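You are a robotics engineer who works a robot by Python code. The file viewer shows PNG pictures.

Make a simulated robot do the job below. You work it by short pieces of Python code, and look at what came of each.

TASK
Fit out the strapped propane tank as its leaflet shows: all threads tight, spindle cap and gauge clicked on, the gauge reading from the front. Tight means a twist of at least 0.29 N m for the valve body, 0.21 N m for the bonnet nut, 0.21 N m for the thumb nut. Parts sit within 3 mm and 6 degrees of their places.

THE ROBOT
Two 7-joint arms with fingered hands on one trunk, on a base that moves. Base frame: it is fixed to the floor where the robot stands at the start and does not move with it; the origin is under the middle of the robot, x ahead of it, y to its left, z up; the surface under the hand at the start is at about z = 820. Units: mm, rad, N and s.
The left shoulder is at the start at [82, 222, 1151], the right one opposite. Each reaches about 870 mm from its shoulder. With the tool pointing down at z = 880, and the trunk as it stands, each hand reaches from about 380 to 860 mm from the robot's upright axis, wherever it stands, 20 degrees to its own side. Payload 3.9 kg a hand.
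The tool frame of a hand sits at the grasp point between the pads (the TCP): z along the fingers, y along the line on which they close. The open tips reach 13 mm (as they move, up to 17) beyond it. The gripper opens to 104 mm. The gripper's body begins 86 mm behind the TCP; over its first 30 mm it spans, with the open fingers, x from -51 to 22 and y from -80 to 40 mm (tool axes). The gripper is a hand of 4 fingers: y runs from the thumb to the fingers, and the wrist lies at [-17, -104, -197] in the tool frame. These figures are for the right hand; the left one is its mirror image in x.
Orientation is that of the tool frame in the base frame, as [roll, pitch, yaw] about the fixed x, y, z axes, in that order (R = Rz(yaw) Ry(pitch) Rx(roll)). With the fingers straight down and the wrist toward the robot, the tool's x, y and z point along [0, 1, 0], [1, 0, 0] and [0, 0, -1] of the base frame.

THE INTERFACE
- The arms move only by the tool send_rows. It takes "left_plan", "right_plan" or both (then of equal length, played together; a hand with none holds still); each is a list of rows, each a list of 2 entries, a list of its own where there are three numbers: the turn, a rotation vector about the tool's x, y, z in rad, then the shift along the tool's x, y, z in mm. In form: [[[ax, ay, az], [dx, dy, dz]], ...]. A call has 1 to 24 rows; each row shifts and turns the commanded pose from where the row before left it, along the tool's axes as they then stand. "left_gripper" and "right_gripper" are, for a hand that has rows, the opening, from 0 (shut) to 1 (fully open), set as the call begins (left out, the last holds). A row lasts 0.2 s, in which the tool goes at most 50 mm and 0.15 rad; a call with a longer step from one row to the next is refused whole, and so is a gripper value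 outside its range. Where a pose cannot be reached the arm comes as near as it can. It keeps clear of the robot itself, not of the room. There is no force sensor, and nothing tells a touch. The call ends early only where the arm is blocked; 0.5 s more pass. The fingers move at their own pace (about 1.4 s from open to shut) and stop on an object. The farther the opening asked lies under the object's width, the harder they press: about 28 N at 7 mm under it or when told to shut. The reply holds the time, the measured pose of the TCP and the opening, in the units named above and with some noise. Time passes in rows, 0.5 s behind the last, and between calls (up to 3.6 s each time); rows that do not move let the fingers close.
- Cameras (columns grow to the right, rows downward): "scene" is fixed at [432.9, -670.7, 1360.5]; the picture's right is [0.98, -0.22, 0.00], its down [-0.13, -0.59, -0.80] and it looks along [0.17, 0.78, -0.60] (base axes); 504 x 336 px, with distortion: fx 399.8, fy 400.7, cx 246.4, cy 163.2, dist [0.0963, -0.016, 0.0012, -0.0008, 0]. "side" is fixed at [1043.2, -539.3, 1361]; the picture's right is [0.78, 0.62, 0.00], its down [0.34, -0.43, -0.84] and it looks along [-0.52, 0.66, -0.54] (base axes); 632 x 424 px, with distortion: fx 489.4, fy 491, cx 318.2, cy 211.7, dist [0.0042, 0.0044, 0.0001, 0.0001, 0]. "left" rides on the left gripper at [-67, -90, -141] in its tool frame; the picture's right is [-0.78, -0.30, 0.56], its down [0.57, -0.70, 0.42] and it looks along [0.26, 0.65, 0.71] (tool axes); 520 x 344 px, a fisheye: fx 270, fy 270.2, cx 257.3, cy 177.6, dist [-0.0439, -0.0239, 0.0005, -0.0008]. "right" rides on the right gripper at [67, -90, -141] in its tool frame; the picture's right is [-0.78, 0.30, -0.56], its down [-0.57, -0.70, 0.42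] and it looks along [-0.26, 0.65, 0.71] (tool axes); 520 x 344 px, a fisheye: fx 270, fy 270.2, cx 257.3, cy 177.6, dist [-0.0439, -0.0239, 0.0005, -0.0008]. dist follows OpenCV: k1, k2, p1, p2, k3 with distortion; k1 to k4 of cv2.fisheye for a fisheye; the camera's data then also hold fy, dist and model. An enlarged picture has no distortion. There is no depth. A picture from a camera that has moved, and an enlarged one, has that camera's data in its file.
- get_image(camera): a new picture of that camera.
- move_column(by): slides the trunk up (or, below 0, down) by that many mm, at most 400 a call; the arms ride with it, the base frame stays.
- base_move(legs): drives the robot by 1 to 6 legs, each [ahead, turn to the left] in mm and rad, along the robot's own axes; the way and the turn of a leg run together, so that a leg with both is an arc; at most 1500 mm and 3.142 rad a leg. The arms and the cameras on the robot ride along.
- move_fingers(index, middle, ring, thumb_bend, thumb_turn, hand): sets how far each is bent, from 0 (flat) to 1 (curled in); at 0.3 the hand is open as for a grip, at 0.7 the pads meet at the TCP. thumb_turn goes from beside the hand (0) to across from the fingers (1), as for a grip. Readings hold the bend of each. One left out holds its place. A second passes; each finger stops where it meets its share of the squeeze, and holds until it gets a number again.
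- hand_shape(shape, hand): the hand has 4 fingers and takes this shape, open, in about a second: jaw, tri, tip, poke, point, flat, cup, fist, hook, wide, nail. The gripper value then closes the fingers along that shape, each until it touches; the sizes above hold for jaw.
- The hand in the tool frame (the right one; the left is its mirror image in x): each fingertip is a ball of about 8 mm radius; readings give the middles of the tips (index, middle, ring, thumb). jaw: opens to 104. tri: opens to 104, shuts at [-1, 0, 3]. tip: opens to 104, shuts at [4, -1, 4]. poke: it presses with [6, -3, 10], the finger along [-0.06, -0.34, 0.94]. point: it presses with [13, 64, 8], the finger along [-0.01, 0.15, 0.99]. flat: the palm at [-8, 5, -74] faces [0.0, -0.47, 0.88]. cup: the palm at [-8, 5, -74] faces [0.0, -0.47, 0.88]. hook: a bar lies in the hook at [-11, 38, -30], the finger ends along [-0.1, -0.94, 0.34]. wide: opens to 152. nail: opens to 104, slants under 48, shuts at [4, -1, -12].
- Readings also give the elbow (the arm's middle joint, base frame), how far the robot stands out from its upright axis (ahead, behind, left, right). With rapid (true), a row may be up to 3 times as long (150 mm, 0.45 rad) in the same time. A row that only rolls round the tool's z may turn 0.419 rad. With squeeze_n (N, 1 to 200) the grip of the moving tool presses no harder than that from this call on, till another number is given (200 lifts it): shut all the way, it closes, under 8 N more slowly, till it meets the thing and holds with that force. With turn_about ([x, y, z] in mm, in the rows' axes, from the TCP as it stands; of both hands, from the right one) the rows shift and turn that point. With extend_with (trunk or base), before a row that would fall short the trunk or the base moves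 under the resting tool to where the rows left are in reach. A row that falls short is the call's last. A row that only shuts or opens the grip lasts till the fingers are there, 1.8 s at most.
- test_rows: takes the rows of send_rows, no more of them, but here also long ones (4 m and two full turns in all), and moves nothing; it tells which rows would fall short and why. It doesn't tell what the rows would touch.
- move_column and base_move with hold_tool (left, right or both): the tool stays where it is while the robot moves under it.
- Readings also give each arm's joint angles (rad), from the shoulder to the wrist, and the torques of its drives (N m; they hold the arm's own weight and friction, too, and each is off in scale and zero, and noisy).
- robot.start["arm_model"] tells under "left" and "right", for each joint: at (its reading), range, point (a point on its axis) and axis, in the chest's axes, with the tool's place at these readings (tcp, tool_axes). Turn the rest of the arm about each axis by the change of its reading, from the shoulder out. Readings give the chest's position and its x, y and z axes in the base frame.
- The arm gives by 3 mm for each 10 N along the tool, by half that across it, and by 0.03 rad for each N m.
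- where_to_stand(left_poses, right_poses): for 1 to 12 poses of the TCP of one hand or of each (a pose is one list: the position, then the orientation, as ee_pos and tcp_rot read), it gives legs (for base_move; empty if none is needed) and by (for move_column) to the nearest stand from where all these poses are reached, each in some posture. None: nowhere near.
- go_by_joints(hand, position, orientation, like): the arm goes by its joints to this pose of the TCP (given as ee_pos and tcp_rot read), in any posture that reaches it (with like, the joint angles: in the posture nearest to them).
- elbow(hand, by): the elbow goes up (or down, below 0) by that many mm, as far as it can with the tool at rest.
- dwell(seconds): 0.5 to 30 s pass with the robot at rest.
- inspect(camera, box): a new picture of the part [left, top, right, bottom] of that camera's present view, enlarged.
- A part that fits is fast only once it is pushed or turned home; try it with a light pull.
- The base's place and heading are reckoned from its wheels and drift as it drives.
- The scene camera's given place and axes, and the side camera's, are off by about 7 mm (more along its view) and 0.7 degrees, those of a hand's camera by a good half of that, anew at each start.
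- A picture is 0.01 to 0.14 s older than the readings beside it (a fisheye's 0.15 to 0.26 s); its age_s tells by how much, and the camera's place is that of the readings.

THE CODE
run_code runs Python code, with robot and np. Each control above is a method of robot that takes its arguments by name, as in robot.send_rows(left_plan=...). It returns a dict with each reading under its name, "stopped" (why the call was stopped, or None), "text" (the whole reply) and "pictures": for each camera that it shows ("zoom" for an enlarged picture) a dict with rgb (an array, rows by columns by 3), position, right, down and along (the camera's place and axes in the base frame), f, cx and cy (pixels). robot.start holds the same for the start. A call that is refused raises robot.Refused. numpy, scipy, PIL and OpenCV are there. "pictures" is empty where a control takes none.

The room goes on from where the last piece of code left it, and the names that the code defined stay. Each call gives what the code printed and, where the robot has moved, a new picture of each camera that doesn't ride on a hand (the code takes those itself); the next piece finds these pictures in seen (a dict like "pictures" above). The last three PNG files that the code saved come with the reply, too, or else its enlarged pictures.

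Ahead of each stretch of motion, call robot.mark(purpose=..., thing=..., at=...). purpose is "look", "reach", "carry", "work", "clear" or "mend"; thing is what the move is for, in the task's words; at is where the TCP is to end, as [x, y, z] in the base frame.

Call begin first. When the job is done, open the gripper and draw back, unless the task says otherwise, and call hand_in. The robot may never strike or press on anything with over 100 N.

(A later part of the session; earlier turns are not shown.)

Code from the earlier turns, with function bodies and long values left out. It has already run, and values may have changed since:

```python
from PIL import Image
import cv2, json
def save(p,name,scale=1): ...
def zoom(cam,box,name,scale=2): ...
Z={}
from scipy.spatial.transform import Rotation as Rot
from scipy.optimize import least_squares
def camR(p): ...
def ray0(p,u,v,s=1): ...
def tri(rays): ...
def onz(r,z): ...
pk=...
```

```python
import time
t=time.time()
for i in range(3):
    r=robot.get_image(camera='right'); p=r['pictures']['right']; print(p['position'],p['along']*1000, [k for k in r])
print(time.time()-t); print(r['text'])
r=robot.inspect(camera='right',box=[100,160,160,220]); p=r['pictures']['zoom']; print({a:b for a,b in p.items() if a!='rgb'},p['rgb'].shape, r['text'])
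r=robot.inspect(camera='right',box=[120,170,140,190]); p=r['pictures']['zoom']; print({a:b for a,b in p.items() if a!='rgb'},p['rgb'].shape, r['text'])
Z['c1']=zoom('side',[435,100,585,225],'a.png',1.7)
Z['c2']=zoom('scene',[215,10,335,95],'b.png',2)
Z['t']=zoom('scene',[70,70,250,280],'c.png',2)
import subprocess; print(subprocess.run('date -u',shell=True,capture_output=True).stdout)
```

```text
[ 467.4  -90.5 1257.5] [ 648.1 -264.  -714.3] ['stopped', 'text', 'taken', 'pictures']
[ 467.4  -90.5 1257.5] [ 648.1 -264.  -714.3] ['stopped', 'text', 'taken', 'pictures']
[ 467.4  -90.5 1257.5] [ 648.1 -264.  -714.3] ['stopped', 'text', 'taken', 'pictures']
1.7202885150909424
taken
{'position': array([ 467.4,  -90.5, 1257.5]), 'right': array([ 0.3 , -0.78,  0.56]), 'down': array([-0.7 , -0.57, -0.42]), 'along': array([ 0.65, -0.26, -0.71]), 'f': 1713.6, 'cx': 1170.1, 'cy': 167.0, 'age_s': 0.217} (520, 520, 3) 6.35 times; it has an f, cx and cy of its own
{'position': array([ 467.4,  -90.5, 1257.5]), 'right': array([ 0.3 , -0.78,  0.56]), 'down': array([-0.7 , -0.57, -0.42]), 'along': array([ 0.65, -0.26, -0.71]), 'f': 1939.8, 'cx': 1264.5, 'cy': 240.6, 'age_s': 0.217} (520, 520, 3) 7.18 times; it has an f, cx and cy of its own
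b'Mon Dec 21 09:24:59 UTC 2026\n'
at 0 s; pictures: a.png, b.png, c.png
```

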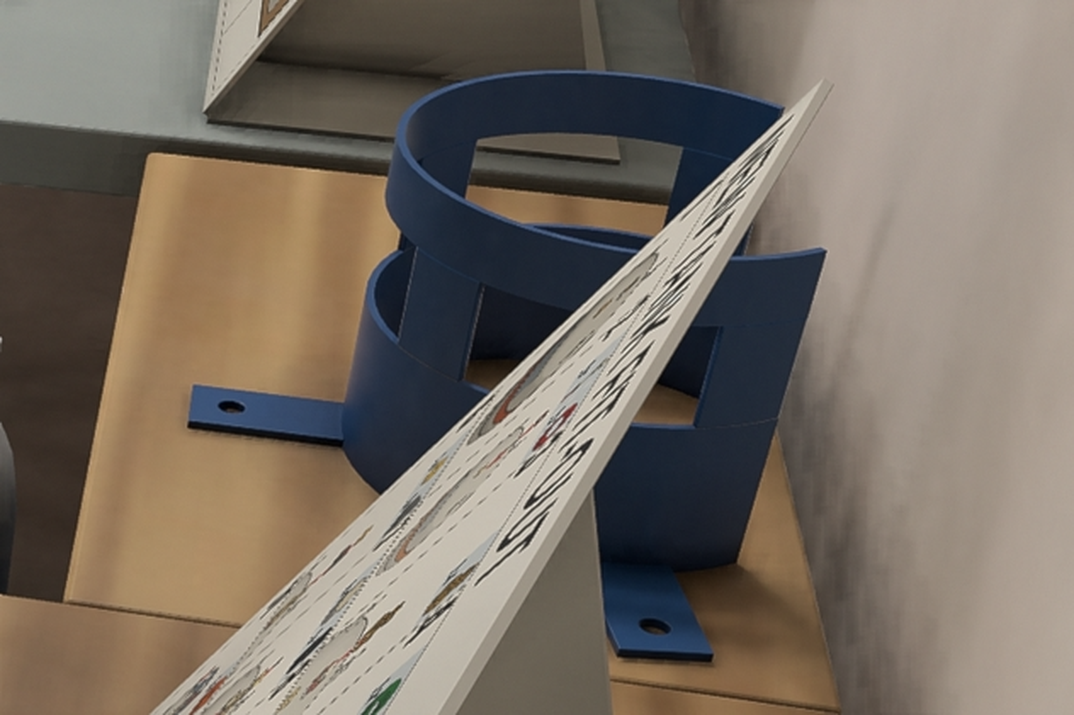

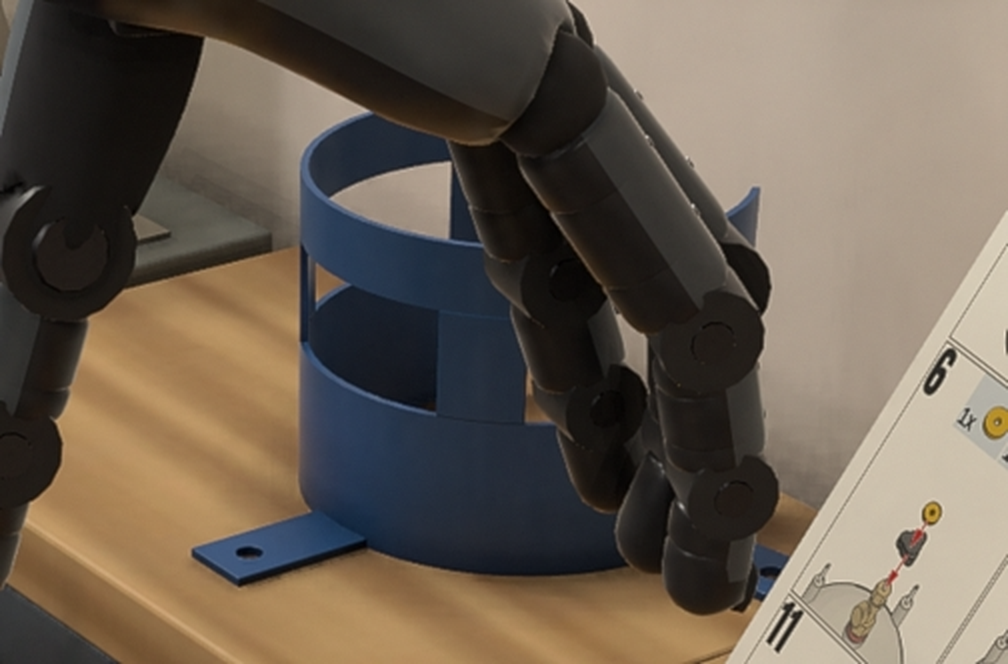

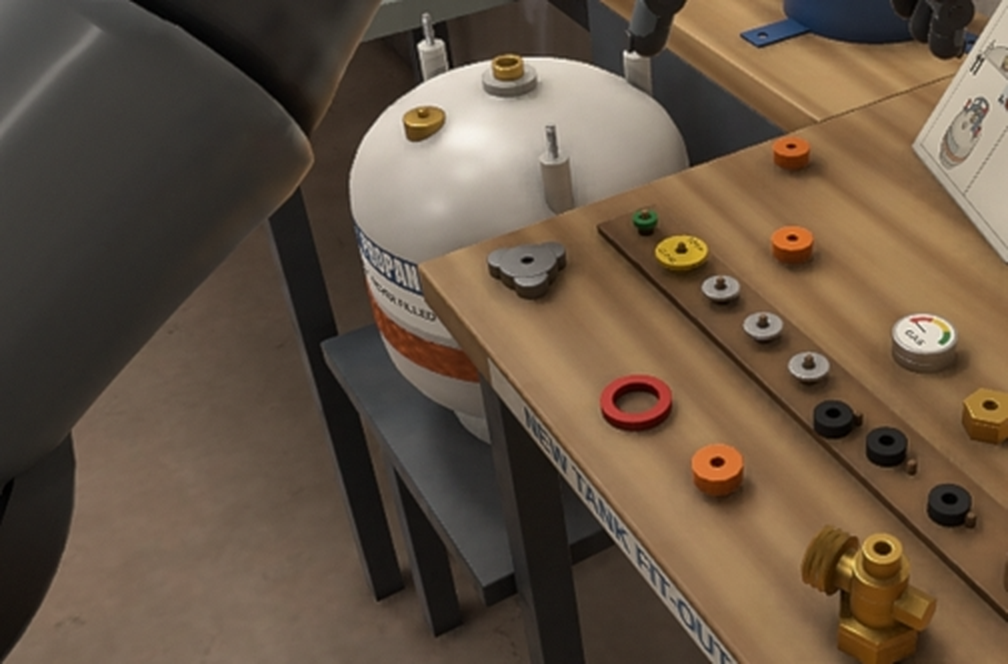

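```python
from scipy.ndimage import map_coordinates, gaussian_filter
from PIL import ImageDraw
SZ={'scene':(504,336),'side':(632,424),'left':(520,344),'right':(520,344)}
BASEP={c:robot.get_image(camera=c)['pictures'][c] for c in SZ}
def rawproj(p,X):
    X=np.atleast_2d(X).astype(float); q=(X-np.array(p['position']))@camR(p)
    K=np.array([[p['f'],0,p['cx']],[0,p.get('fy',p['f']),p['cy']],[0,0,1.]])
    if p.get('model')=='fisheye':
        r=np.hypot(q[:,0],q[:,1]); th=np.arctan2(r,q[:,2]); k=p['dist']
        td=th*(1+k[0]*th**2+k[1]*th**4+k[2]*th**6+k[3]*th**8)
        return np.c_[K[0,0]*td*q[:,0]/r+K[0,2],K[1,1]*td*q[:,1]/r+K[1,2]]
    if 'dist' in p:
        return cv2.projectPoints(q,np.zeros(3),np.zeros(3),K,np.array(p['dist'],float))[0][:,0]
    return np.c_[K[0,0]*q[:,0]/q[:,2]+K[0,2],K[1,1]*q[:,1]/q[:,2]+K[1,2]]
def zoomat(cam,X,half_mm=30,base=None):
    b=base or BASEP[cam]; W,H=SZ[cam]
    u,v=rawproj(b,X)[0]; d=np.linalg.norm(np.array(X)-b['position']); h=max(half_mm*b['f']/d,8)
    box=[int(max(0,u-h)),int(max(0,v-h)),int(min(W,u+h+1)),int(min(H,v+h+1))]
    if box[2]-box[0]<6 or box[3]-box[1]<6: return None
    p=robot.inspect(camera=cam,box=box)['pictures']['zoom']; p['cam']=cam
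    return p
def topview(p,C,half=25,res=0.125):
    n=int(2*half/res); g=(np.arange(n)-(n-1)/2)*res
    # rows: -x down ; cols: -y right
    XX=C[0]-g[:,None]+0*g[None,:]; YY=C[1]-g[None,:]+0*g[:,None]
    uv=rawproj(p,np.c_[XX.ravel(),YY.ravel(),np.full(n*n,C[2])]).astype(np.float32)
    return cv2.remap(p['rgb'].astype(np.uint8),uv[:,0].reshape(n,n),uv[:,1].reshape(n,n),cv2.INTER_CUBIC)
def sheet(ims,name,cols=4,labels=None):
    h=max(i.shape[0] for i in ims); w=max(i.shape[1] for i in ims); rows=(len(ims)+cols-1)//cols
    S=np.zeros((rows*h,cols*w,3),np.uint8)
    for k,i in enumerate(ims):
        i=np.ascontiguousarray(i)
        if labels: cv2.putText(i,labels[k],(3,14),cv2.FONT_HERSHEY_SIMPLEX,0.5,(0,255,255),1)
        S[k//cols*h:k//cols*h+i.shape[0],k%cols*w:k%cols*w+i.shape[1]]=i
    Image.fromarray(S).save(name)
R0={k:tri([ray0(Z[a],u,w,2 if a[0]=='s' else 1.7) for a,u,w in v])[0] for k,v in pk.items()}
R0['studB']=onz(ray0(Z['d1'],973,310,1.7),839)
R0['tn1']=onz(ray0(Z['t'],791,146,2),831); R0['tn3']=onz(ray0(Z['d2'],65,606,1.7),831)
R0['spindle']=onz(ray0(Z['d3'],405,460,1.7),880); R0['cap']=onz(ray0(Z['d3'],121,520,1.7),835)
R0['ch1']=tri([ray0(Z['c1'],231,406,1.7),ray0(Z['c2'],249,551,2)])[0]
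R0['ch2']=tri([ray0(Z['c1'],654,626,1.7),ray0(Z['c2'],771,571,2)])[0]
for k in ['studB','tn1','tn3','spindle','cap','ch1','ch2']: print(k,R0[k])
PZ={}
names=['wheel','yellow','w3','red','tn1','tn2','tn3','g2','gauge','bonnet','tube']
ims=[];lab=[]
for k in names:
    for c in SZ:
        p=zoomat(c,R0[k],40); PZ[k,c]=p
        ims.append(topview(p,R0[k],35,0.4) if p else np.zeros((175,175,3),np.uint8)); lab.append(k+' '+c)
sheet(ims,'a.png',8,lab)
```

```text
studB [544.58 459.56 839.  ]
tn1 [644.25 214.53 831.  ]
tn3 [ 518.84 -124.43  831.  ]
spindle [ 682.5  -286.23  880.  ]
cap [ 605.7  -322.58  835.  ]
ch1 [669.86 443.46 822.57]
ch2 [859.71 378.79 825.11]
at 0 s; pictures: a.png
```

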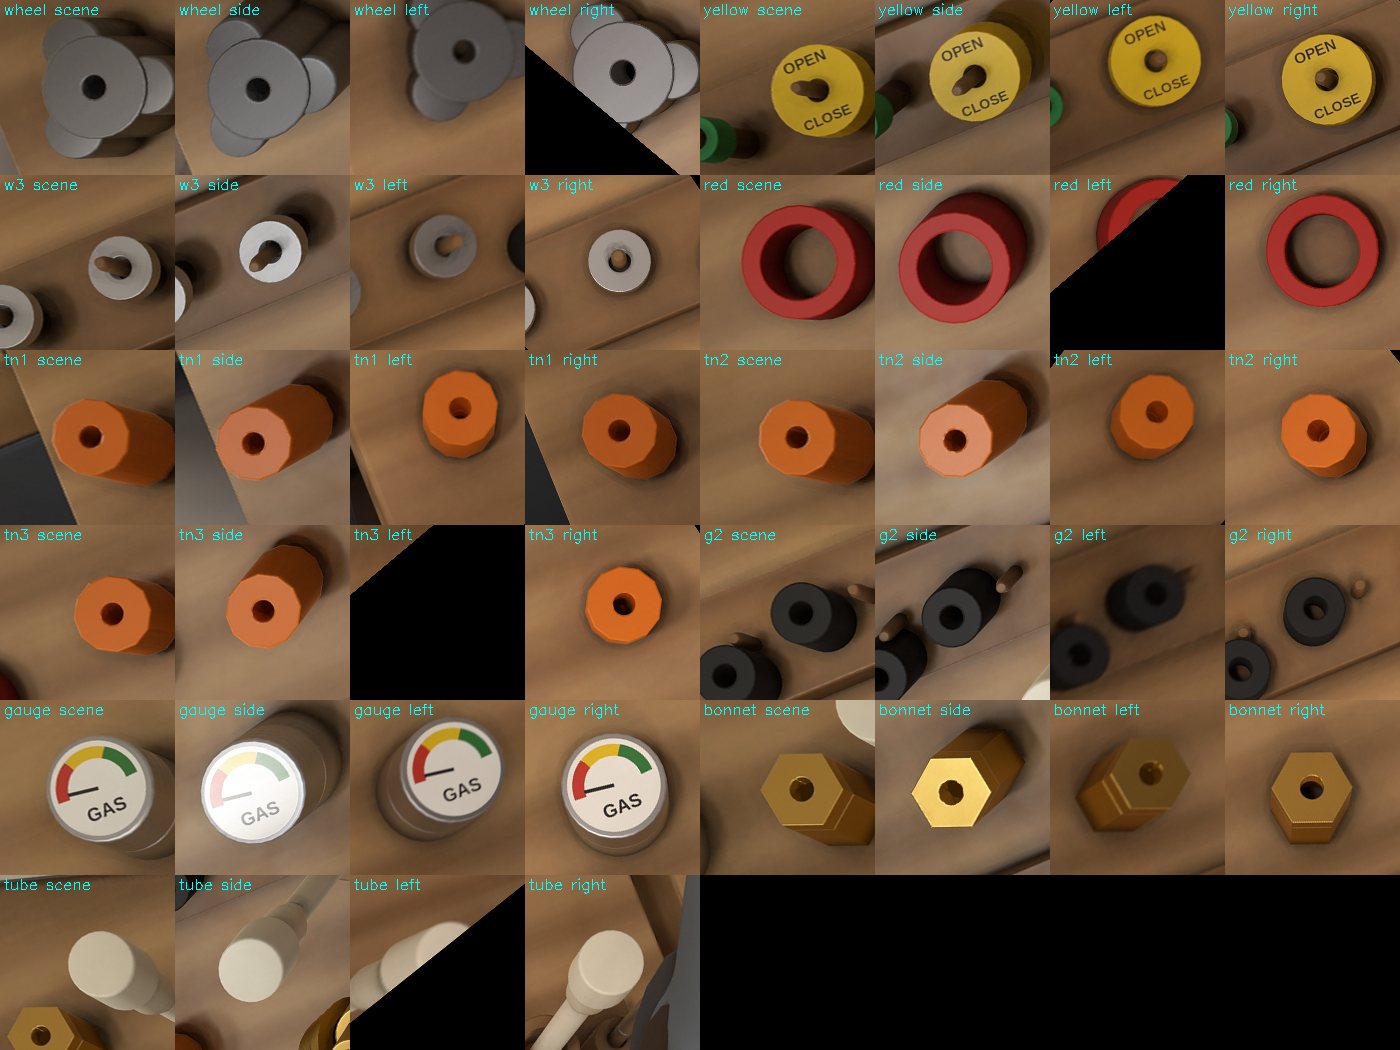

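```python
def fitc(p,C,radii,search=14,res=0.125,srange=(0.94,1.06),arc=None):
    """circle(s) on the horizontal plane through C; returns centre on that plane, scale, overlay"""
    half=max(radii)*1.1+search+3
    T=topview(p,C,half,res); n=T.shape[0]; G=gaussian_filter(np.sqrt(T.astype(float)+10),(1.6,1.6,0))
    gy,gx=np.gradient(G,axis=(0,1)); valid=cv2.erode((T.sum(2)>0).astype(np.uint8),np.ones((15,15)))
    gy*=valid[...,None]; gx*=valid[...,None]
    a=np.linspace(0,2*np.pi,72,endpoint=False) if arc is None else np.linspace(arc[0],arc[1],60)
    ca,sa=np.cos(a),np.sin(a); c0=(n-1)/2
    st=2; off=np.arange(-int(search/res),int(search/res)+1,st); best=(-1,)
    D=[np.sqrt(np.sqrt(((gx*c+gy*s)**2).sum(2))) - 0.7*np.sqrt(np.sqrt(((-gx*s+gy*c)**2).sum(2))) for c,s in zip(ca,sa)]
    for sc in np.arange(srange[0],srange[1]+1e-6,0.02):
        acc=0
        for R in radii:
            for i in range(len(a)):
                x=int(round(c0+R*sc/res*ca[i])); y=int(round(c0+R*sc/res*sa[i]))
                acc=acc+D[i][y+off[0]:y+off[-1]+1:st,x+off[0]:x+off[-1]+1:st]
        j=np.unravel_index(np.argmax(acc),acc.shape)
        if acc[j]>best[0]: best=(acc[j],c0+off[j[1]],c0+off[j[0]],sc)
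    _,cx,cy,sc=best; Rs=[R*sc/res for R in radii]
    for it,w in enumerate([6,4]):
        pts=[]
        for k,R in enumerate(Rs):
            t=np.arange(-w,w+.01,0.25); X=cx+(R+t[None])*ca[:,None]; Y=cy+(R+t[None])*sa[:,None]
            m=np.sqrt(sum((map_coordinates(gx[...,c],[Y,X],order=1)*ca[:,None]+map_coordinates(gy[...,c],[Y,X],order=1)*sa[:,None])**2 for c in range(3)))
            j=m.argmax(1); mm=m.max(1)
            for i in range(len(a)):
                if 0<j[i]<len(t)-1 and mm[i]>0.15*np.median(mm): pts.append((X[i,j[i]],Y[i,j[i]],k))
        pts=np.array(pts); kk=pts[:,2].astype(int)
        f=least_squares(lambda q:np.r_[np.hypot(pts[:,0]-q[0],pts[:,1]-q[1])-q[2:][kk],0.01*(q[2:]-Rs)],[cx,cy]+list(Rs),loss='cauchy',f_scale=0.7)
        cx,cy=f.x[:2]; Rs=list(f.x[2:])
    O=T.copy()
    for R in Rs:
        for t in a[::2]: cv2.circle(O,(int(round(cx+R*np.cos(t))),int(round(cy+R*np.sin(t)))),1,(0,255,0),-1)
    h=int(max(Rs)+3/res); O=np.pad(O,((h,h),(h,h),(0,0)))[int(cy):int(cy)+2*h,int(cx):int(cx)+2*h]
    X=np.array([C[0]-(cy-c0)*res,C[1]-(cx-c0)*res,C[2]])
    return X,np.array(Rs)*res,cv2.resize(O,(150,150),interpolation=cv2.INTER_AREA)
RAD={'wheel':[4.7,20.3],'yellow':[18],'w1':[12.3],'w2':[12.3],'w3':[12.3],'red':[15,22],'tn1':[4.3,14.7],'tn2':[4.3,14.7],'tn3':[4.3,14.7],'g1':[4.7,12],'g2':[4.7,12],'g3':[4.7,12],'gauge':[19],'bonnet':[4.7],'tube':[12.7],'green':[9],'neck':[10.5,14],'valve':[4.7,9.5],'ch1':[5],'ch2':[5],'studL':[3.6],'studR':[3.6],'studB':[3.6]}
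for k in ['yellow','w1','w2','w3','green']: R0[k]=R0[k]-[0,0,6]
FIT={};ims=[];lab=[]
for k in RAD:
    for c in SZ:
        if (k,c) not in PZ: PZ[k,c]=zoomat(c,R0[k],40)
        p=PZ[k,c]
        if p is None: continue
        try: X,Rs,O=fitc(p,R0[k],RAD[k],search=16 if c=='left' else 11)
        except Exception as e: continue
        FIT[k,c]=(X,Rs); ims.append(O); lab.append(k+' '+c)
sheet(ims,'a.png',10,lab)
```

```text
at 0 s; pictures: a.png
```

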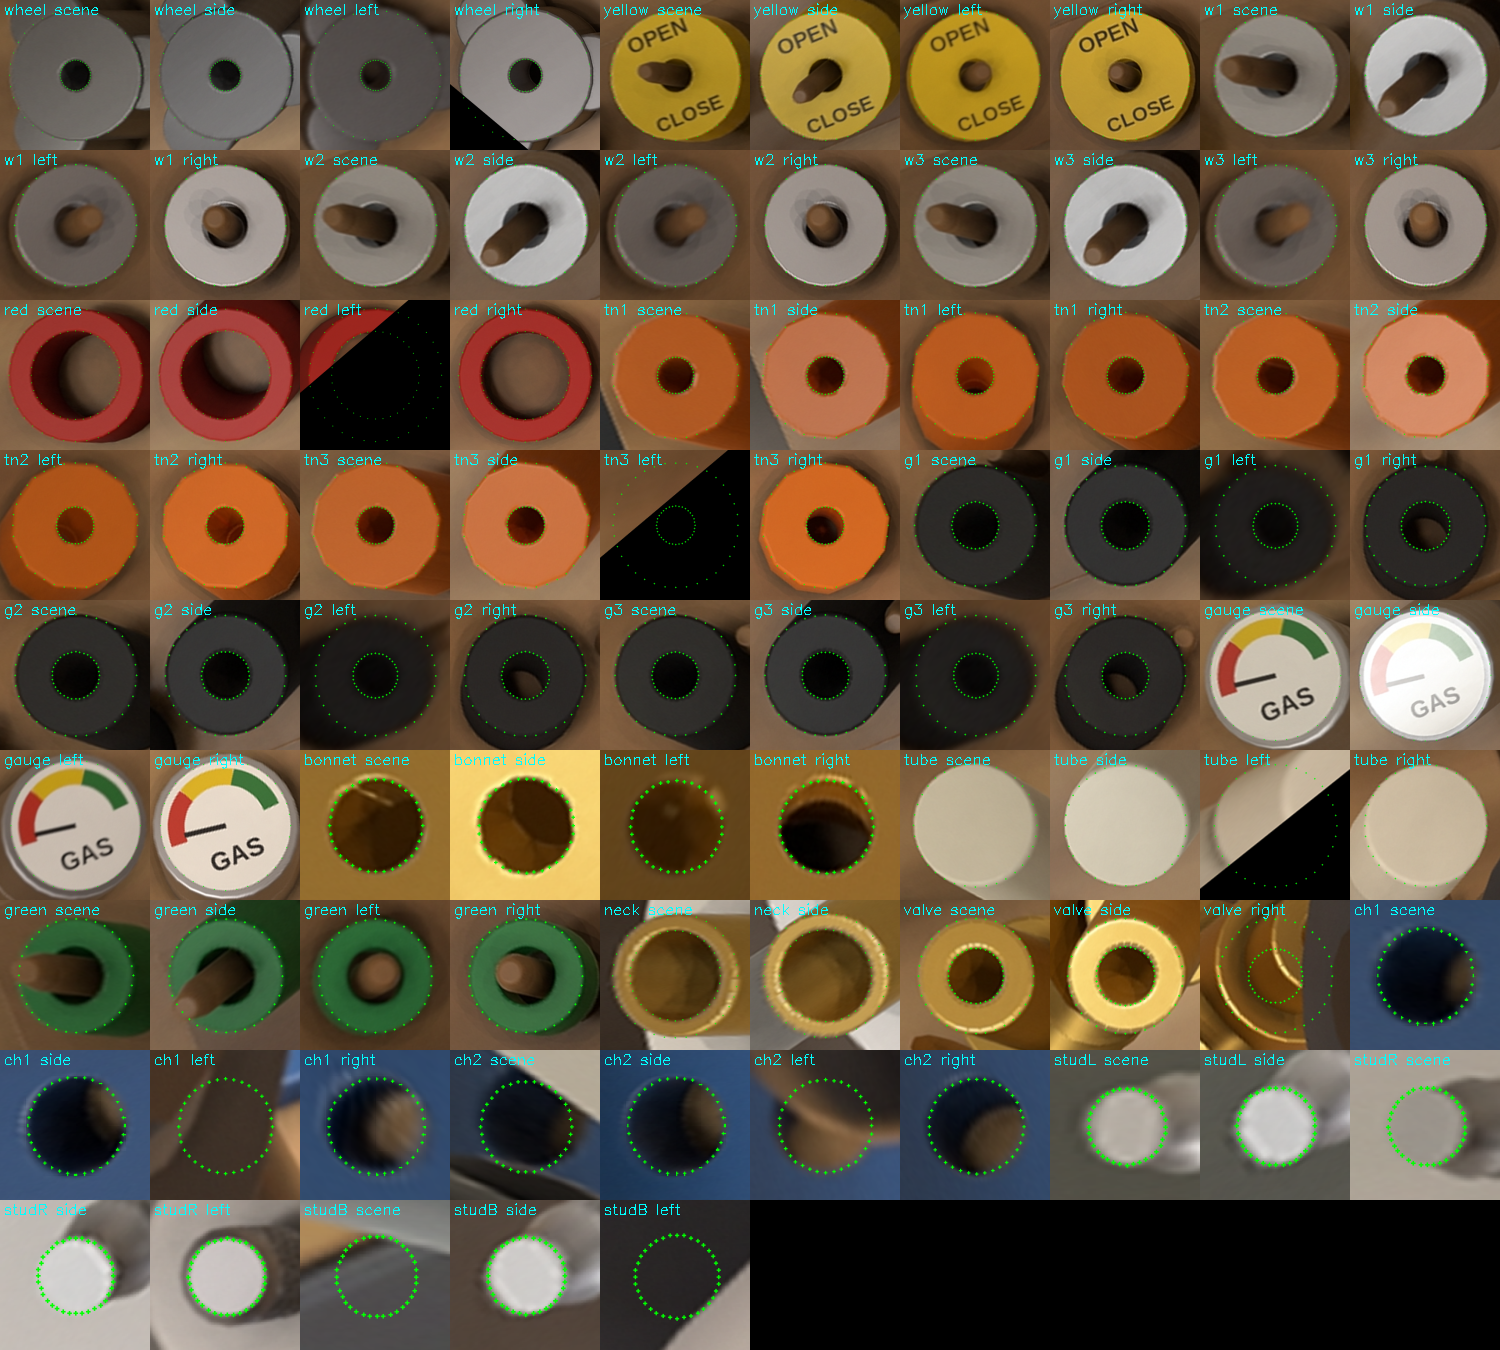

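```python
bad={('red','left'),('tn3','left'),('tube','left'),('valve','right'),('ch1','left'),('ch2','left'),('studB','scene'),('studB','left'),('ch2','scene')}
OBS=[]  # cam, shot id, cam pos, cam R, unit dir in cam frame, point name, sigma mm
def addobs(p,X,name,shot,sig=0.15):
    R=camR(p); d=R.T@(np.array(X)-p['position']); OBS.append((p['cam'],shot,np.array(p['position'],float),R,d/np.linalg.norm(d),name,sig))
for (k,c),(X,Rs) in FIT.items():
    if (k,c) in bad: continue
    addobs(PZ[k,c],X,k,0,0.25 if k[:2] in('st','ch','ga','tu') else 0.15)
PT={k:np.array(R0[k]) for k in RAD}
CORR={c:np.zeros(6) for c in SZ}
GROUPS=[['tn1','tn2','tn3'],['w1','w2','w3'],['g1','g2','g3'],['studL','studR','studB'],['ch1','ch2']]
ZPRIOR={}
SHOT={}
def BA(verbose=True,spos=0.5,srot=0.0015):
    names=sorted({o[5] for o in OBS}); cams=list(SZ)
    shots=sorted({(o[0],o[1]) for o in OBS if o[0] in('left','right')},key=str)
    ni={k:i for i,k in enumerate(names)}; si={k:i for i,k in enumerate(shots)}
    ci=np.array([cams.index(o[0]) for o in OBS]); pi=np.array([ni[o[5]] for o in OBS]); sh=np.array([si.get((o[0],o[1]),len(shots)) for o in OBS])
    P0=np.array([o[2] for o in OBS]); Rm=np.array([o[3] for o in OBS]); D=np.array([o[4] for o in OBS]); sg=np.array([o[6] for o in OBS])
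    def un(x): return x[:24].reshape(4,6),x[24:24+6*len(shots)].reshape(-1,6),x[24+6*len(shots):].reshape(-1,3)
    def err(x):
        C,S,P=un(x); c=C[ci]+np.r_[S,np.zeros((1,6))][sh]
        o=P0+np.einsum('nij,nj->ni',Rm,c[:,:3]); d=np.einsum('nij,nj->ni',Rm,Rot.from_rotvec(c[:,3:]/1000).apply(D))
        return np.cross(P[pi]-o,d)
    def f(x):
        C,S,P=un(x); e=err(x)/sg[:,None]; nn=np.linalg.norm(e,axis=1,keepdims=True); e=e/np.sqrt(np.maximum(1,nn/2.5))
        r=[e.ravel(),(C[:2]/[4,4,7,7,7,7]).ravel(),(C[2:]/[2.3,2.3,4,4,4,4]).ravel(),(S/([spos]*3+[srot*1000]*3)).ravel()]
        for g in GROUPS:
            z=[P[ni[k],2] for k in g if k in ni]
            if len(z)>1: r.append((np.array(z)-np.mean(z))/0.1)
        r.append([(P[ni[k],2]-z)/s for k,(z,s) in ZPRIOR.items() if k in ni])
        r.append(((P-np.array([PT[k] for k in names]))/100).ravel())
        return np.concatenate(r)
    x0=np.r_[np.ravel([CORR[c] for c in cams]),np.ravel([SHOT.get(s,np.zeros(6)) for s in shots]),np.ravel([PT[k] for k in names])]
    s=least_squares(f,x0,method='lm'); C,S,P=un(s.x)
    for i,c in enumerate(cams): CORR[c]=C[i]
    for k in names: PT[k]=P[ni[k]]
    for k in shots: SHOT[k]=S[si[k]]
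    e=np.linalg.norm(err(s.x),axis=1); cov=np.linalg.inv(s.jac.T@s.jac); sd=np.sqrt(np.diag(cov)); sC,sS,sP=un(sd)
    if verbose:
        print('rms',np.sqrt((e**2).mean()),'worst',[(OBS[i][0],OBS[i][1],OBS[i][5],round(e[i],2)) for i in np.argsort(-e)[:5]])
        for i,c in enumerate(cams): print(c,C[i],'+-',sC[i])
        if verbose>1:
            for k in names: print(k,PT[k],'+-',sP[ni[k]])
    return
BA(2)
```

```text
rms 0.06496668507232725 worst [('side', 0, 'gauge', np.float64(0.21)), ('scene', 0, 'gauge', np.float64(0.15)), ('side', 0, 'ch2', np.float64(0.13)), ('right', 0, 'ch1', np.float64(0.12)), ('scene', 0, 'tube', np.float64(0.12))]
scene [ 1.78 -3.32 18.32 -0.89  5.34  3.1 ] +- [2.08 2.1  3.54 0.83 2.03 1.8 ]
side [-1.71  3.46 -6.7  -0.46  2.9   7.78] +- [2.2  2.38 3.96 1.22 1.96 1.51]
left [-0.9   2.03 -3.24 -5.31 -0.39 -3.7 ] +- [1.83 1.83 2.2  2.37 2.23 2.1 ]
right [2.1  0.84 1.61 2.44 3.56 3.99] +- [1.68 1.56 2.06 2.06 2.14 2.04]
bonnet [ 694.92 -122.33  835.8 ] +- [2.04 1.68 2.59]
ch1 [678.22 437.36 821.28] +- [2.45 2.92 2.69]
ch2 [866.78 376.2  821.29] +- [2.88 2.73 2.69]
g1 [ 600.5  -108.09  835.97] +- [1.88 1.63 2.59]
g2 [ 624.83 -138.03  835.97] +- [1.91 1.68 2.59]
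g3 [ 645.29 -190.68  835.97] +- [1.94 1.79 2.59]
gauge [679.29 -45.39 834.92] +- [2.03 1.61 2.6 ]
green [520.85 124.67 838.84] +- [1.95 1.77 2.6 ]
neck [437.86 396.22 839.79] +- [2.27 2.75 2.65]
red [487.91 -56.23 825.7 ] +- [1.86 1.59 2.64]
studB [557.82 444.82 842.87] +- [2.33 3.02 2.64]
studL [369.27 505.78 842.87] +- [2.51 3.27 2.64]
studR [465.02 269.8  842.86] +- [2.1  2.23 2.64]
tn1 [650.76 207.52 833.84] +- [2.15 2.01 2.61]
tn2 [621.06  80.97 833.85] +- [1.99 1.69 2.61]
tn3 [ 525.23 -131.33  833.85] +- [1.83 1.66 2.61]
tube [ 672.74 -249.71  936.47] +- [1.96 1.95 2.26]
valve [ 584.06 -256.29  882.34] +- [1.84 1.95 2.43]
w1 [558.87  31.03 836.81] +- [1.9  1.61 2.59]
w2 [577.89 -15.77 836.79] +- [1.89 1.58 2.59]
w3 [596.84 -62.62 836.79] +- [1.89 1.59 2.59]
wheel [433.08 100.34 830.7 ] +- [1.98 1.75 2.64]
yellow [539.87  77.83 837.83] +- [1.92 1.68 2.6 ]
at 0 s; pictures: none, as the robot has not moved
```

```python
def fix(p,shot=None):
    c=CORR[p['cam']]+SHOT.get((p['cam'],shot),np.zeros(6)); R=camR(p); q=dict(p)
    q['position']=np.array(p['position'])+R@c[:3]; R2=R@Rot.from_rotvec(c[3:]/1000).as_matrix()
    q['right'],q['down'],q['along']=R2.T; return q
for c in SZ: BASEP[c]['cam']=c
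def look(cam,X,half=30):
    """corrected zoom on X; keeps the raw picture in ['raw']"""
    b=robot.get_image(camera=cam)['pictures'][cam] if cam in('left','right') else BASEP[cam]
    b['cam']=cam
    p=zoomat(cam,X,half,fix(b))
    if p is None: return None
    q=fix(p); q['raw']=p; return q
def sideview(p,C,w=30,z0=810,z1=900,res=0.2,grid=True):
    d=np.array(C[:2])-p['position'][:2]; d/=np.linalg.norm(d); e=np.array([d[1],-d[0],0])
    s=np.arange(-w,w,res); z=np.arange(z1,z0,-res)
    X=np.array([C[0],C[1],0])+s[None,:,None]*e+z[:,None,None]*np.array([0,0,1.])
    uv=rawproj(p,X.reshape(-1,3)).astype(np.float32).reshape(len(z),len(s),2)
    I=cv2.remap(p['rgb'].astype(np.uint8),uv[...,0],uv[...,1],cv2.INTER_CUBIC)
    I=(255*(I/255.)**0.75).astype(np.uint8)
    if grid:
        J=I.copy()
        for zz in range(int(np.ceil(z0/10)*10),int(z1),10):
            y=int(round((z1-zz)/res)); cv2.line(J,(0,y),(len(s),y),(0,255,255),1); cv2.putText(I,str(zz),(0,y-1),cv2.FONT_HERSHEY_SIMPLEX,0.38,(0,255,255),1);cv2.putText(J,str(zz),(0,y-1),cv2.FONT_HERSHEY_SIMPLEX,0.38,(0,255,255),1)
        for ss in range(-int(w//10*10),int(w)+1,10):
            x=int(round((ss+w)/res)); cv2.line(J,(x,0),(x,len(z)),(255,255,0) if ss==0 else (0,255,255),1)
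        I=(0.65*I+0.35*J).astype(np.uint8)
    return I
PT['spindle']=R0['spindle']+[2,-2,0]; PT['cap']=R0['cap']+[3,-2,2]; PT['gpin']=R0['gpin']+[13,-11,3]
for k,rad in [('spindle',[3.2]),('cap',[9]),('gpin',[3.5])]:
    rs=[]
    for c in ['scene','side']:
        p=look(c,PT[k],25); X,Rs,O=fitc(p,PT[k],rad,search=10); rs.append((p['position'],(X-p['position'])/np.linalg.norm(X-p['position']))); print(k,c,X,Rs)
    PT[k],e=tri(rs); print(k,PT[k],e)
ims=[];lab=[]
for k,c in [('tube','scene'),('tube','side'),('valve','scene'),('valve','side'),('spindle','scene')]:
    p=look(c,[PT[k][0],PT[k][1],875],65); ims.append(sideview(p,PT[k],35 if k!='valve' else 40,805,950,0.22)); lab.append(k+c)
sheet(ims,'a.png',5,lab)
ims=[];lab=[]
for k in ['neck','gpin','studR','green','yellow','w2','g2','tn2','bonnet','gauge','wheel','red','cap']:
    c='side' if k in('neck','gpin','studR','green','cap') else 'scene'
    p=look(c,PT[k]-[0,0,10],35); ims.append(sideview(p,PT[k],28,797,855,0.18)); lab.append(k+c)
sheet(ims,'b.png',5,lab)
```

```text
spindle scene [ 692.29 -294.07  880.  ] [2.9]
spindle side [ 685.26 -292.07  880.  ] [3.01]
spindle [ 689.78 -296.23  885.02] [1.3554374886848573, 1.3554374886848364]
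cap scene [ 606.21 -331.81  837.  ] [8.52]
cap side [ 611.41 -330.64  837.  ] [8.52]
cap [ 607.69 -328.86  832.45] [0.08178112897764463, 0.08178112897756291]
gpin scene [360.5  369.59 816.94] [3.62]
gpin side [357.66 369.44 816.94] [4.07]
gpin [360.83 365.2  819.35] [0.09989991146801322, 0.09989991146797686]
at 0 s; pictures: a.png, b.png
```

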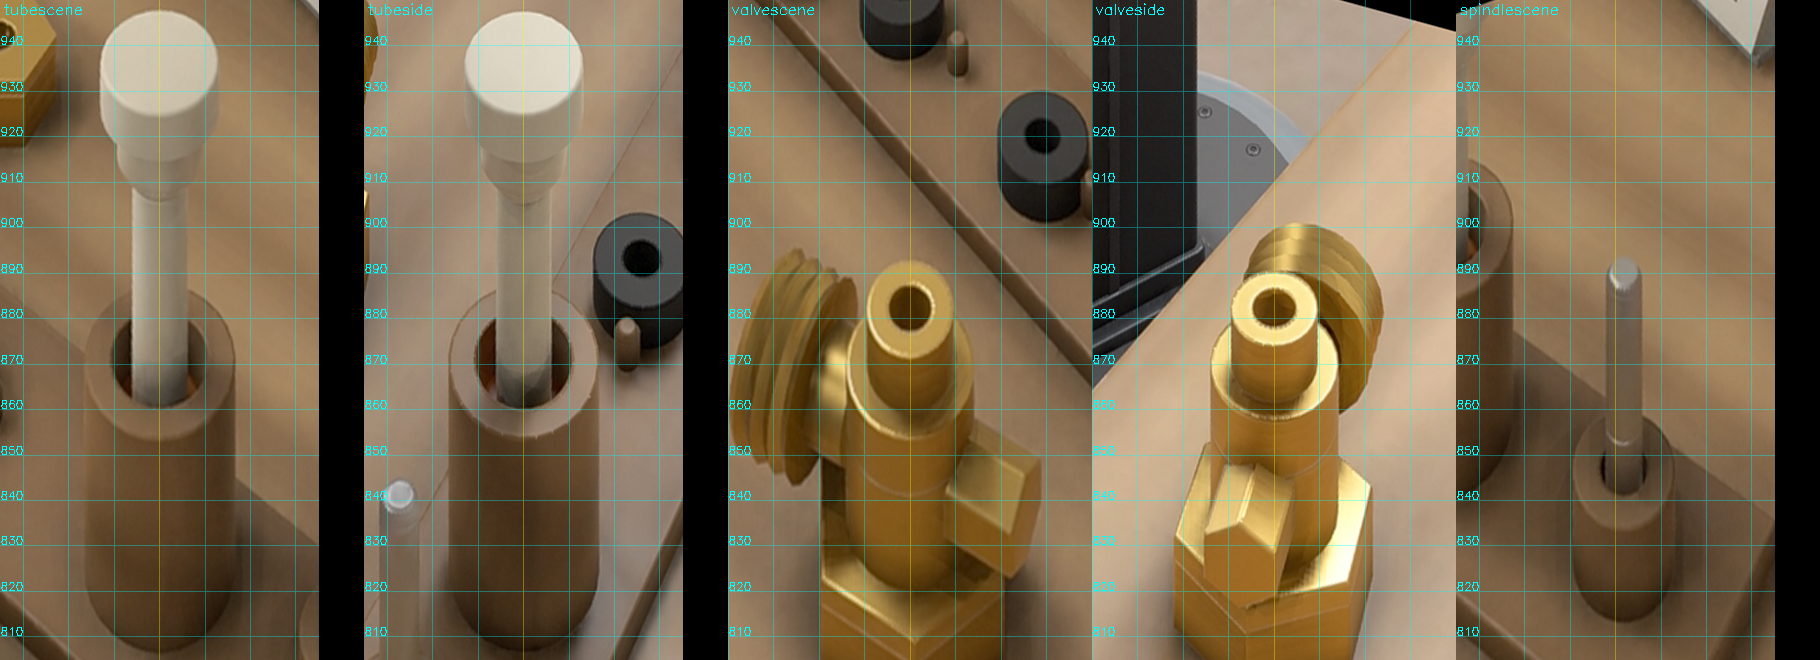

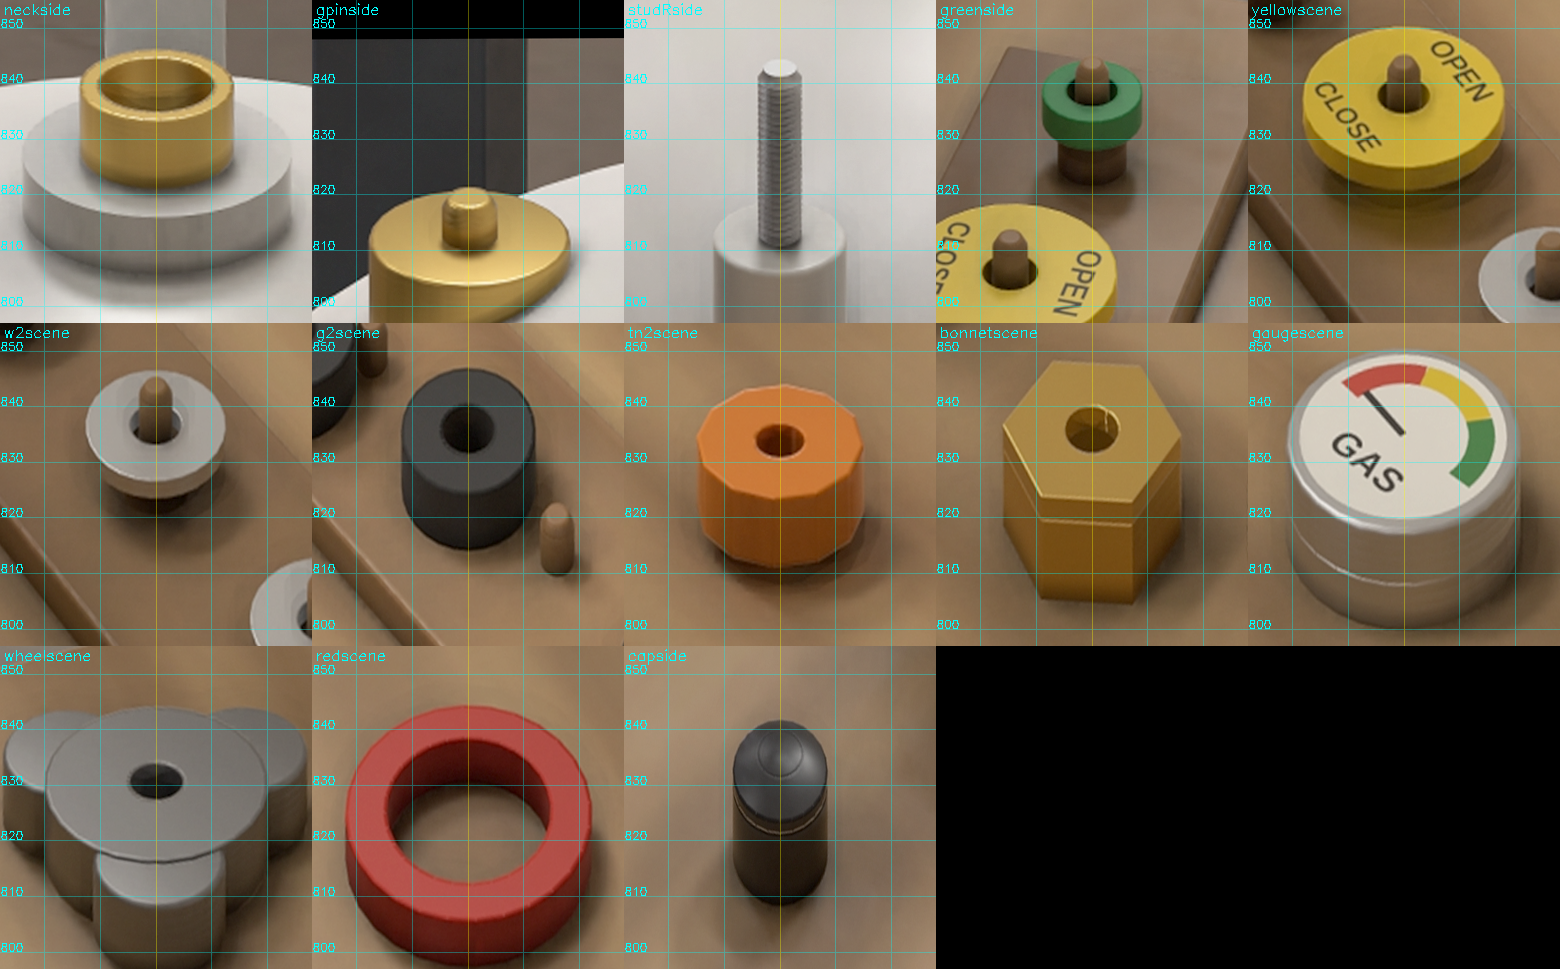

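```python
rs=[]
for c in ['scene','side']:
    p=look(c,[688,-294,889],20); X,Rs,O=fitc(p,np.array([688,-294,889.]),[3.0],search=5); rs.append((p['position'],(X-p['position'])/np.linalg.norm(X-p['position']))); print(X,Rs)
print(tri(rs))
AM=robot.start['arm_model']
def rotm(a,t):
    K=np.array([[0,-a[2],a[1]],[a[2],0,-a[0]],[-a[1],a[0],0]]); return np.eye(3)+np.sin(t)*K+(1-np.cos(t))*K@K
ARM={h:dict(at=np.array(m['at']),rg=np.array(m['range']),pt=np.array(m['point']),ax=np.array(m['axis'])/np.linalg.norm(m['axis'],axis=1)[:,None],tcp=np.array(m['tcp']),Rt=np.array(m['tool_axes']).T) for h,m in AM.items()}
def fk(h,q,jac=False):
    A=ARM[h]; R=np.eye(3); t=np.zeros(3); ps=[];axs=[]
    for i in range(7):
        ps.append(R@A['pt'][i]+t); axs.append(R@A['ax'][i])
        Ri=rotm(A['ax'][i],q[i]-A['at'][i]); t=t+R@(A['pt'][i]-Ri@A['pt'][i]); R=R@Ri
    p=R@A['tcp']+t; Rt=R@A['Rt']
    if not jac: return p,Rt,np.array(ps)
    axs=np.array(axs); J=np.r_[np.cross(axs,p-np.array(ps)).T,axs.T*200]; return p,Rt,J
def ik(h,p,R,q0,it=60,marg=0.05):
    A=ARM[h]; q=np.array(q0,float); lo=A['rg'][:,0]+marg; hi=A['rg'][:,1]-marg; lo[3]=max(lo[3],0.35)
    for k in range(it):
        pp,RR,J=fk(h,q,True); e=np.r_[p-pp,200*Rot.from_matrix(R@RR.T).as_rotvec()]
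        if np.linalg.norm(e)<0.3: return q,True
        W=np.ones(7)
        for _ in range(2):
            Jw=J*W; dq=W*(Jw.T@np.linalg.solve(Jw@Jw.T+100*np.eye(6),e))
            W=W*~(((q<=lo+1e-6)&(dq<0))|((q>=hi-1e-6)&(dq>0)))
        dq*=min(1,0.3/max(np.abs(dq).max(),1e-9)); q=np.clip(q+dq,lo,hi)
    return q,False
def RH(hd):  # fingers down, tool y at heading hd (deg)
    return Rot.from_euler('xyz',[np.pi,0,np.radians(hd+90)]).as_matrix()
def yawrange(h,P,stand):
    x,y,th,z=stand; Rb=Rot.from_euler('z',th,degrees=True).as_matrix(); p=Rb.T@(np.array(P)-[x,y,z])
    sh=ARM[h]['pt'][1]; h0=np.degrees(np.arctan2(p[1]-sh[1],p[0]-sh[0]))
    q0,ok=ik(h,p,RH(h0),ARM[h]['at'],150)
    if not ok: return None
    out=[]
    for sg in(-1,1):
        q=q0; a=0
        while a<200:
            q,ok=ik(h,p,RH(h0+sg*(a+10)),q,30)
            if not ok: break
            a+=10
        out.append(int(round(h0+sg*a+th)))
    return out
T={'neck':PT['neck']+[0,0,30],'studL':PT['studL'],'studB':PT['studB'],'studR':PT['studR'],'tube':PT['tube'],'cap':PT['cap'],'spindle':PT['spindle'],'bonnet':PT['bonnet'],'g3':PT['g3'],'gauge':PT['gauge'],'tn1':PT['tn1'],'wheel':PT['wheel'],'collar':np.array([800,500,940.])}
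for st in [(0,0,0,1147),(0,0,22,1147),(40,100,22,1147),(60,120,10,1147)]:
    print(st)
    for h in['left','right']: print('  ',h,{k:yawrange(h,P,st) for k,P in T.items()})
```

```text
[ 692.16 -296.3   889.  ] [3.04]
[ 692.03 -296.9   889.  ] [2.96]
(array([ 692.03, -296.73,  889.18]), [0.23586201733549111, 0.2358620173356692])
(0, 0, 0, 1147)
   left {'neck': [-174, 116], 'studL': [-155, 135], 'studB': [-175, 145], 'studR': [-193, 97], 'tube': [-39, -29], 'cap': None, 'spindle': None, 'bonnet': [-69, 21], 'g3': [-76, 24], 'gauge': [-84, 56], 'tn1': [-111, 129], 'wheel': [-219, 61], 'collar': None}
   right {'neck': [50, 60], 'studL': None, 'studB': None, 'studR': [-28, 62], 'tube': [-113, 7], 'cap': [-152, 8], 'spindle': [-107, 3], 'bonnet': [-81, 19], 'g3': [-117, 13], 'gauge': [-74, 26], 'tn1': None, 'wheel': [-157, 63], 'collar': None}
(0, 0, 22, 1147)
   left {'neck': [-180, 120], 'studL': [-164, 136], 'studB': [-70, 130], 'studR': [-196, 104], 'tube': None, 'cap': None, 'spindle': None, 'bonnet': None, 'g3': None, 'gauge': [-22, -12], 'tn1': [-63, 77], 'wheel': [-217, 63], 'collar': None}
   right {'neck': [-26, 74], 'studL': None, 'studB': None, 'studR': [-84, 76], 'tube': [-209, 11], 'cap': [-220, 0], 'spindle': [-153, 7], 'bonnet': [-135, 25], 'g3': [-202, 18], 'gauge': [-126, 34], 'tn1': [-52, 48], 'wheel': [-155, 75], 'collar': None}
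(40, 100, 22, 1147)
   left {'neck': [-192, 98], 'studL': [-173, 117], 'studB': [-138, 132], 'studR': [-209, 91], 'tube': None, 'cap': None, 'spindle': None, 'bonnet': None, 'g3': None, 'gauge': None, 'tn1': [-92, 78], 'wheel': [-231, 49], 'collar': None}
   right {'neck': [-97, 83], 'studL': [-16, 84], 'studB': [-34, 66], 'studR': [-147, 83], 'tube': [-221, -1], 'cap': [-233, -13], 'spindle': [-165, -15], 'bonnet': [-206, 14], 'g3': [-215, 5], 'gauge': [-197, 23], 'tn1': [-118, 52], 'wheel': None, 'collar': None}
(60, 120, 10, 1147)
   left {'neck': [-193, 87], 'studL': None, 'studB': [-189, 111], 'studR': [-213, 67], 'tube': None, 'cap': None, 'spindle': None, 'bonnet': None, 'g3': None, 'gauge': [-75, 15], 'tn1': [-125, 115], 'wheel': [-237, 43], 'collar': [-28, 62]}
   right {'neck': [-68, 82], 'studL': [13, 83], 'studB': [-15, 65], 'studR': [-149, 71], 'tube': [-219, 1], 'cap': [-230, -10], 'spindle': [-153, -3], 'bonnet': [-165, 15], 'g3': [-213, 7], 'gauge': [-196, 24], 'tn1': [-98, 52], 'wheel': [36, 136], 'collar': None}
at 0 s; pictures: 145_zoom.png, 146_zoom.png
```

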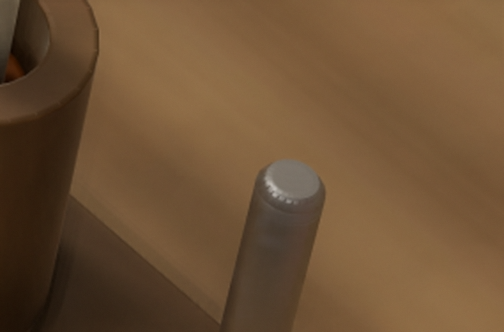

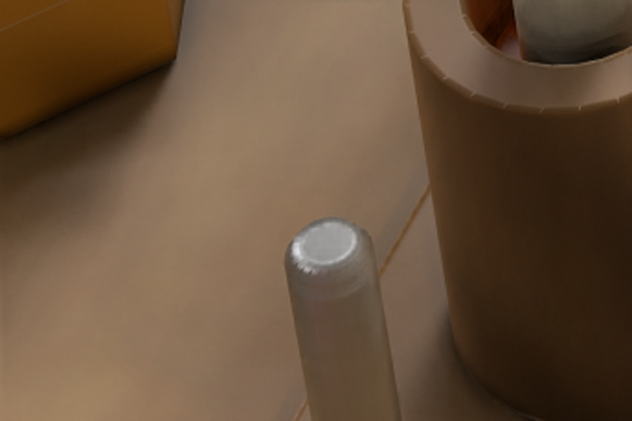

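```python
def planmap(c,z,x0,x1,y0,y1,res=1.5):
    p=fix(BASEP[c]); xs=np.arange(x1,x0,-res); ys=np.arange(y1,y0,-res)
    X=np.stack(np.broadcast_arrays(xs[:,None],ys[None,:],z),-1).reshape(-1,3)
    uv=rawproj(p,X).astype(np.float32).reshape(len(xs),len(ys),2)
    I=cv2.remap(p['rgb'].astype(np.uint8),uv[...,0],uv[...,1],cv2.INTER_CUBIC)
    for x in range(int(np.ceil(x0/100)*100),int(x1),100):
        cv2.line(I,(0,int((x1-x)/res)),(len(ys),int((x1-x)/res)),(0,255,255),1); cv2.putText(I,str(x),(0,int((x1-x)/res)),0,0.4,(0,255,255))
    for y in range(int(np.ceil(y0/100)*100),int(y1),100):
        cv2.line(I,(int((y1-y)/res),0),(int((y1-y)/res),len(xs)),(0,255,255),1); cv2.putText(I,str(y),(int((y1-y)/res),10),0,0.4,(0,255,255))
    return I
sheet([planmap('side',818.,200,1100,-500,750,1.5),planmap('scene',818.,200,1100,-500,750,1.5)],'a.png',2)
zoom('side',[0,0,280,424],'b.png',1.5)
sheet([planmap('side',250.,-300,600,-400,500,1.5),planmap('scene',250.,-300,600,-400,500,1.5)],'c.png',2)
```

```text
at 0 s; pictures: a.png, b.png, c.png
```

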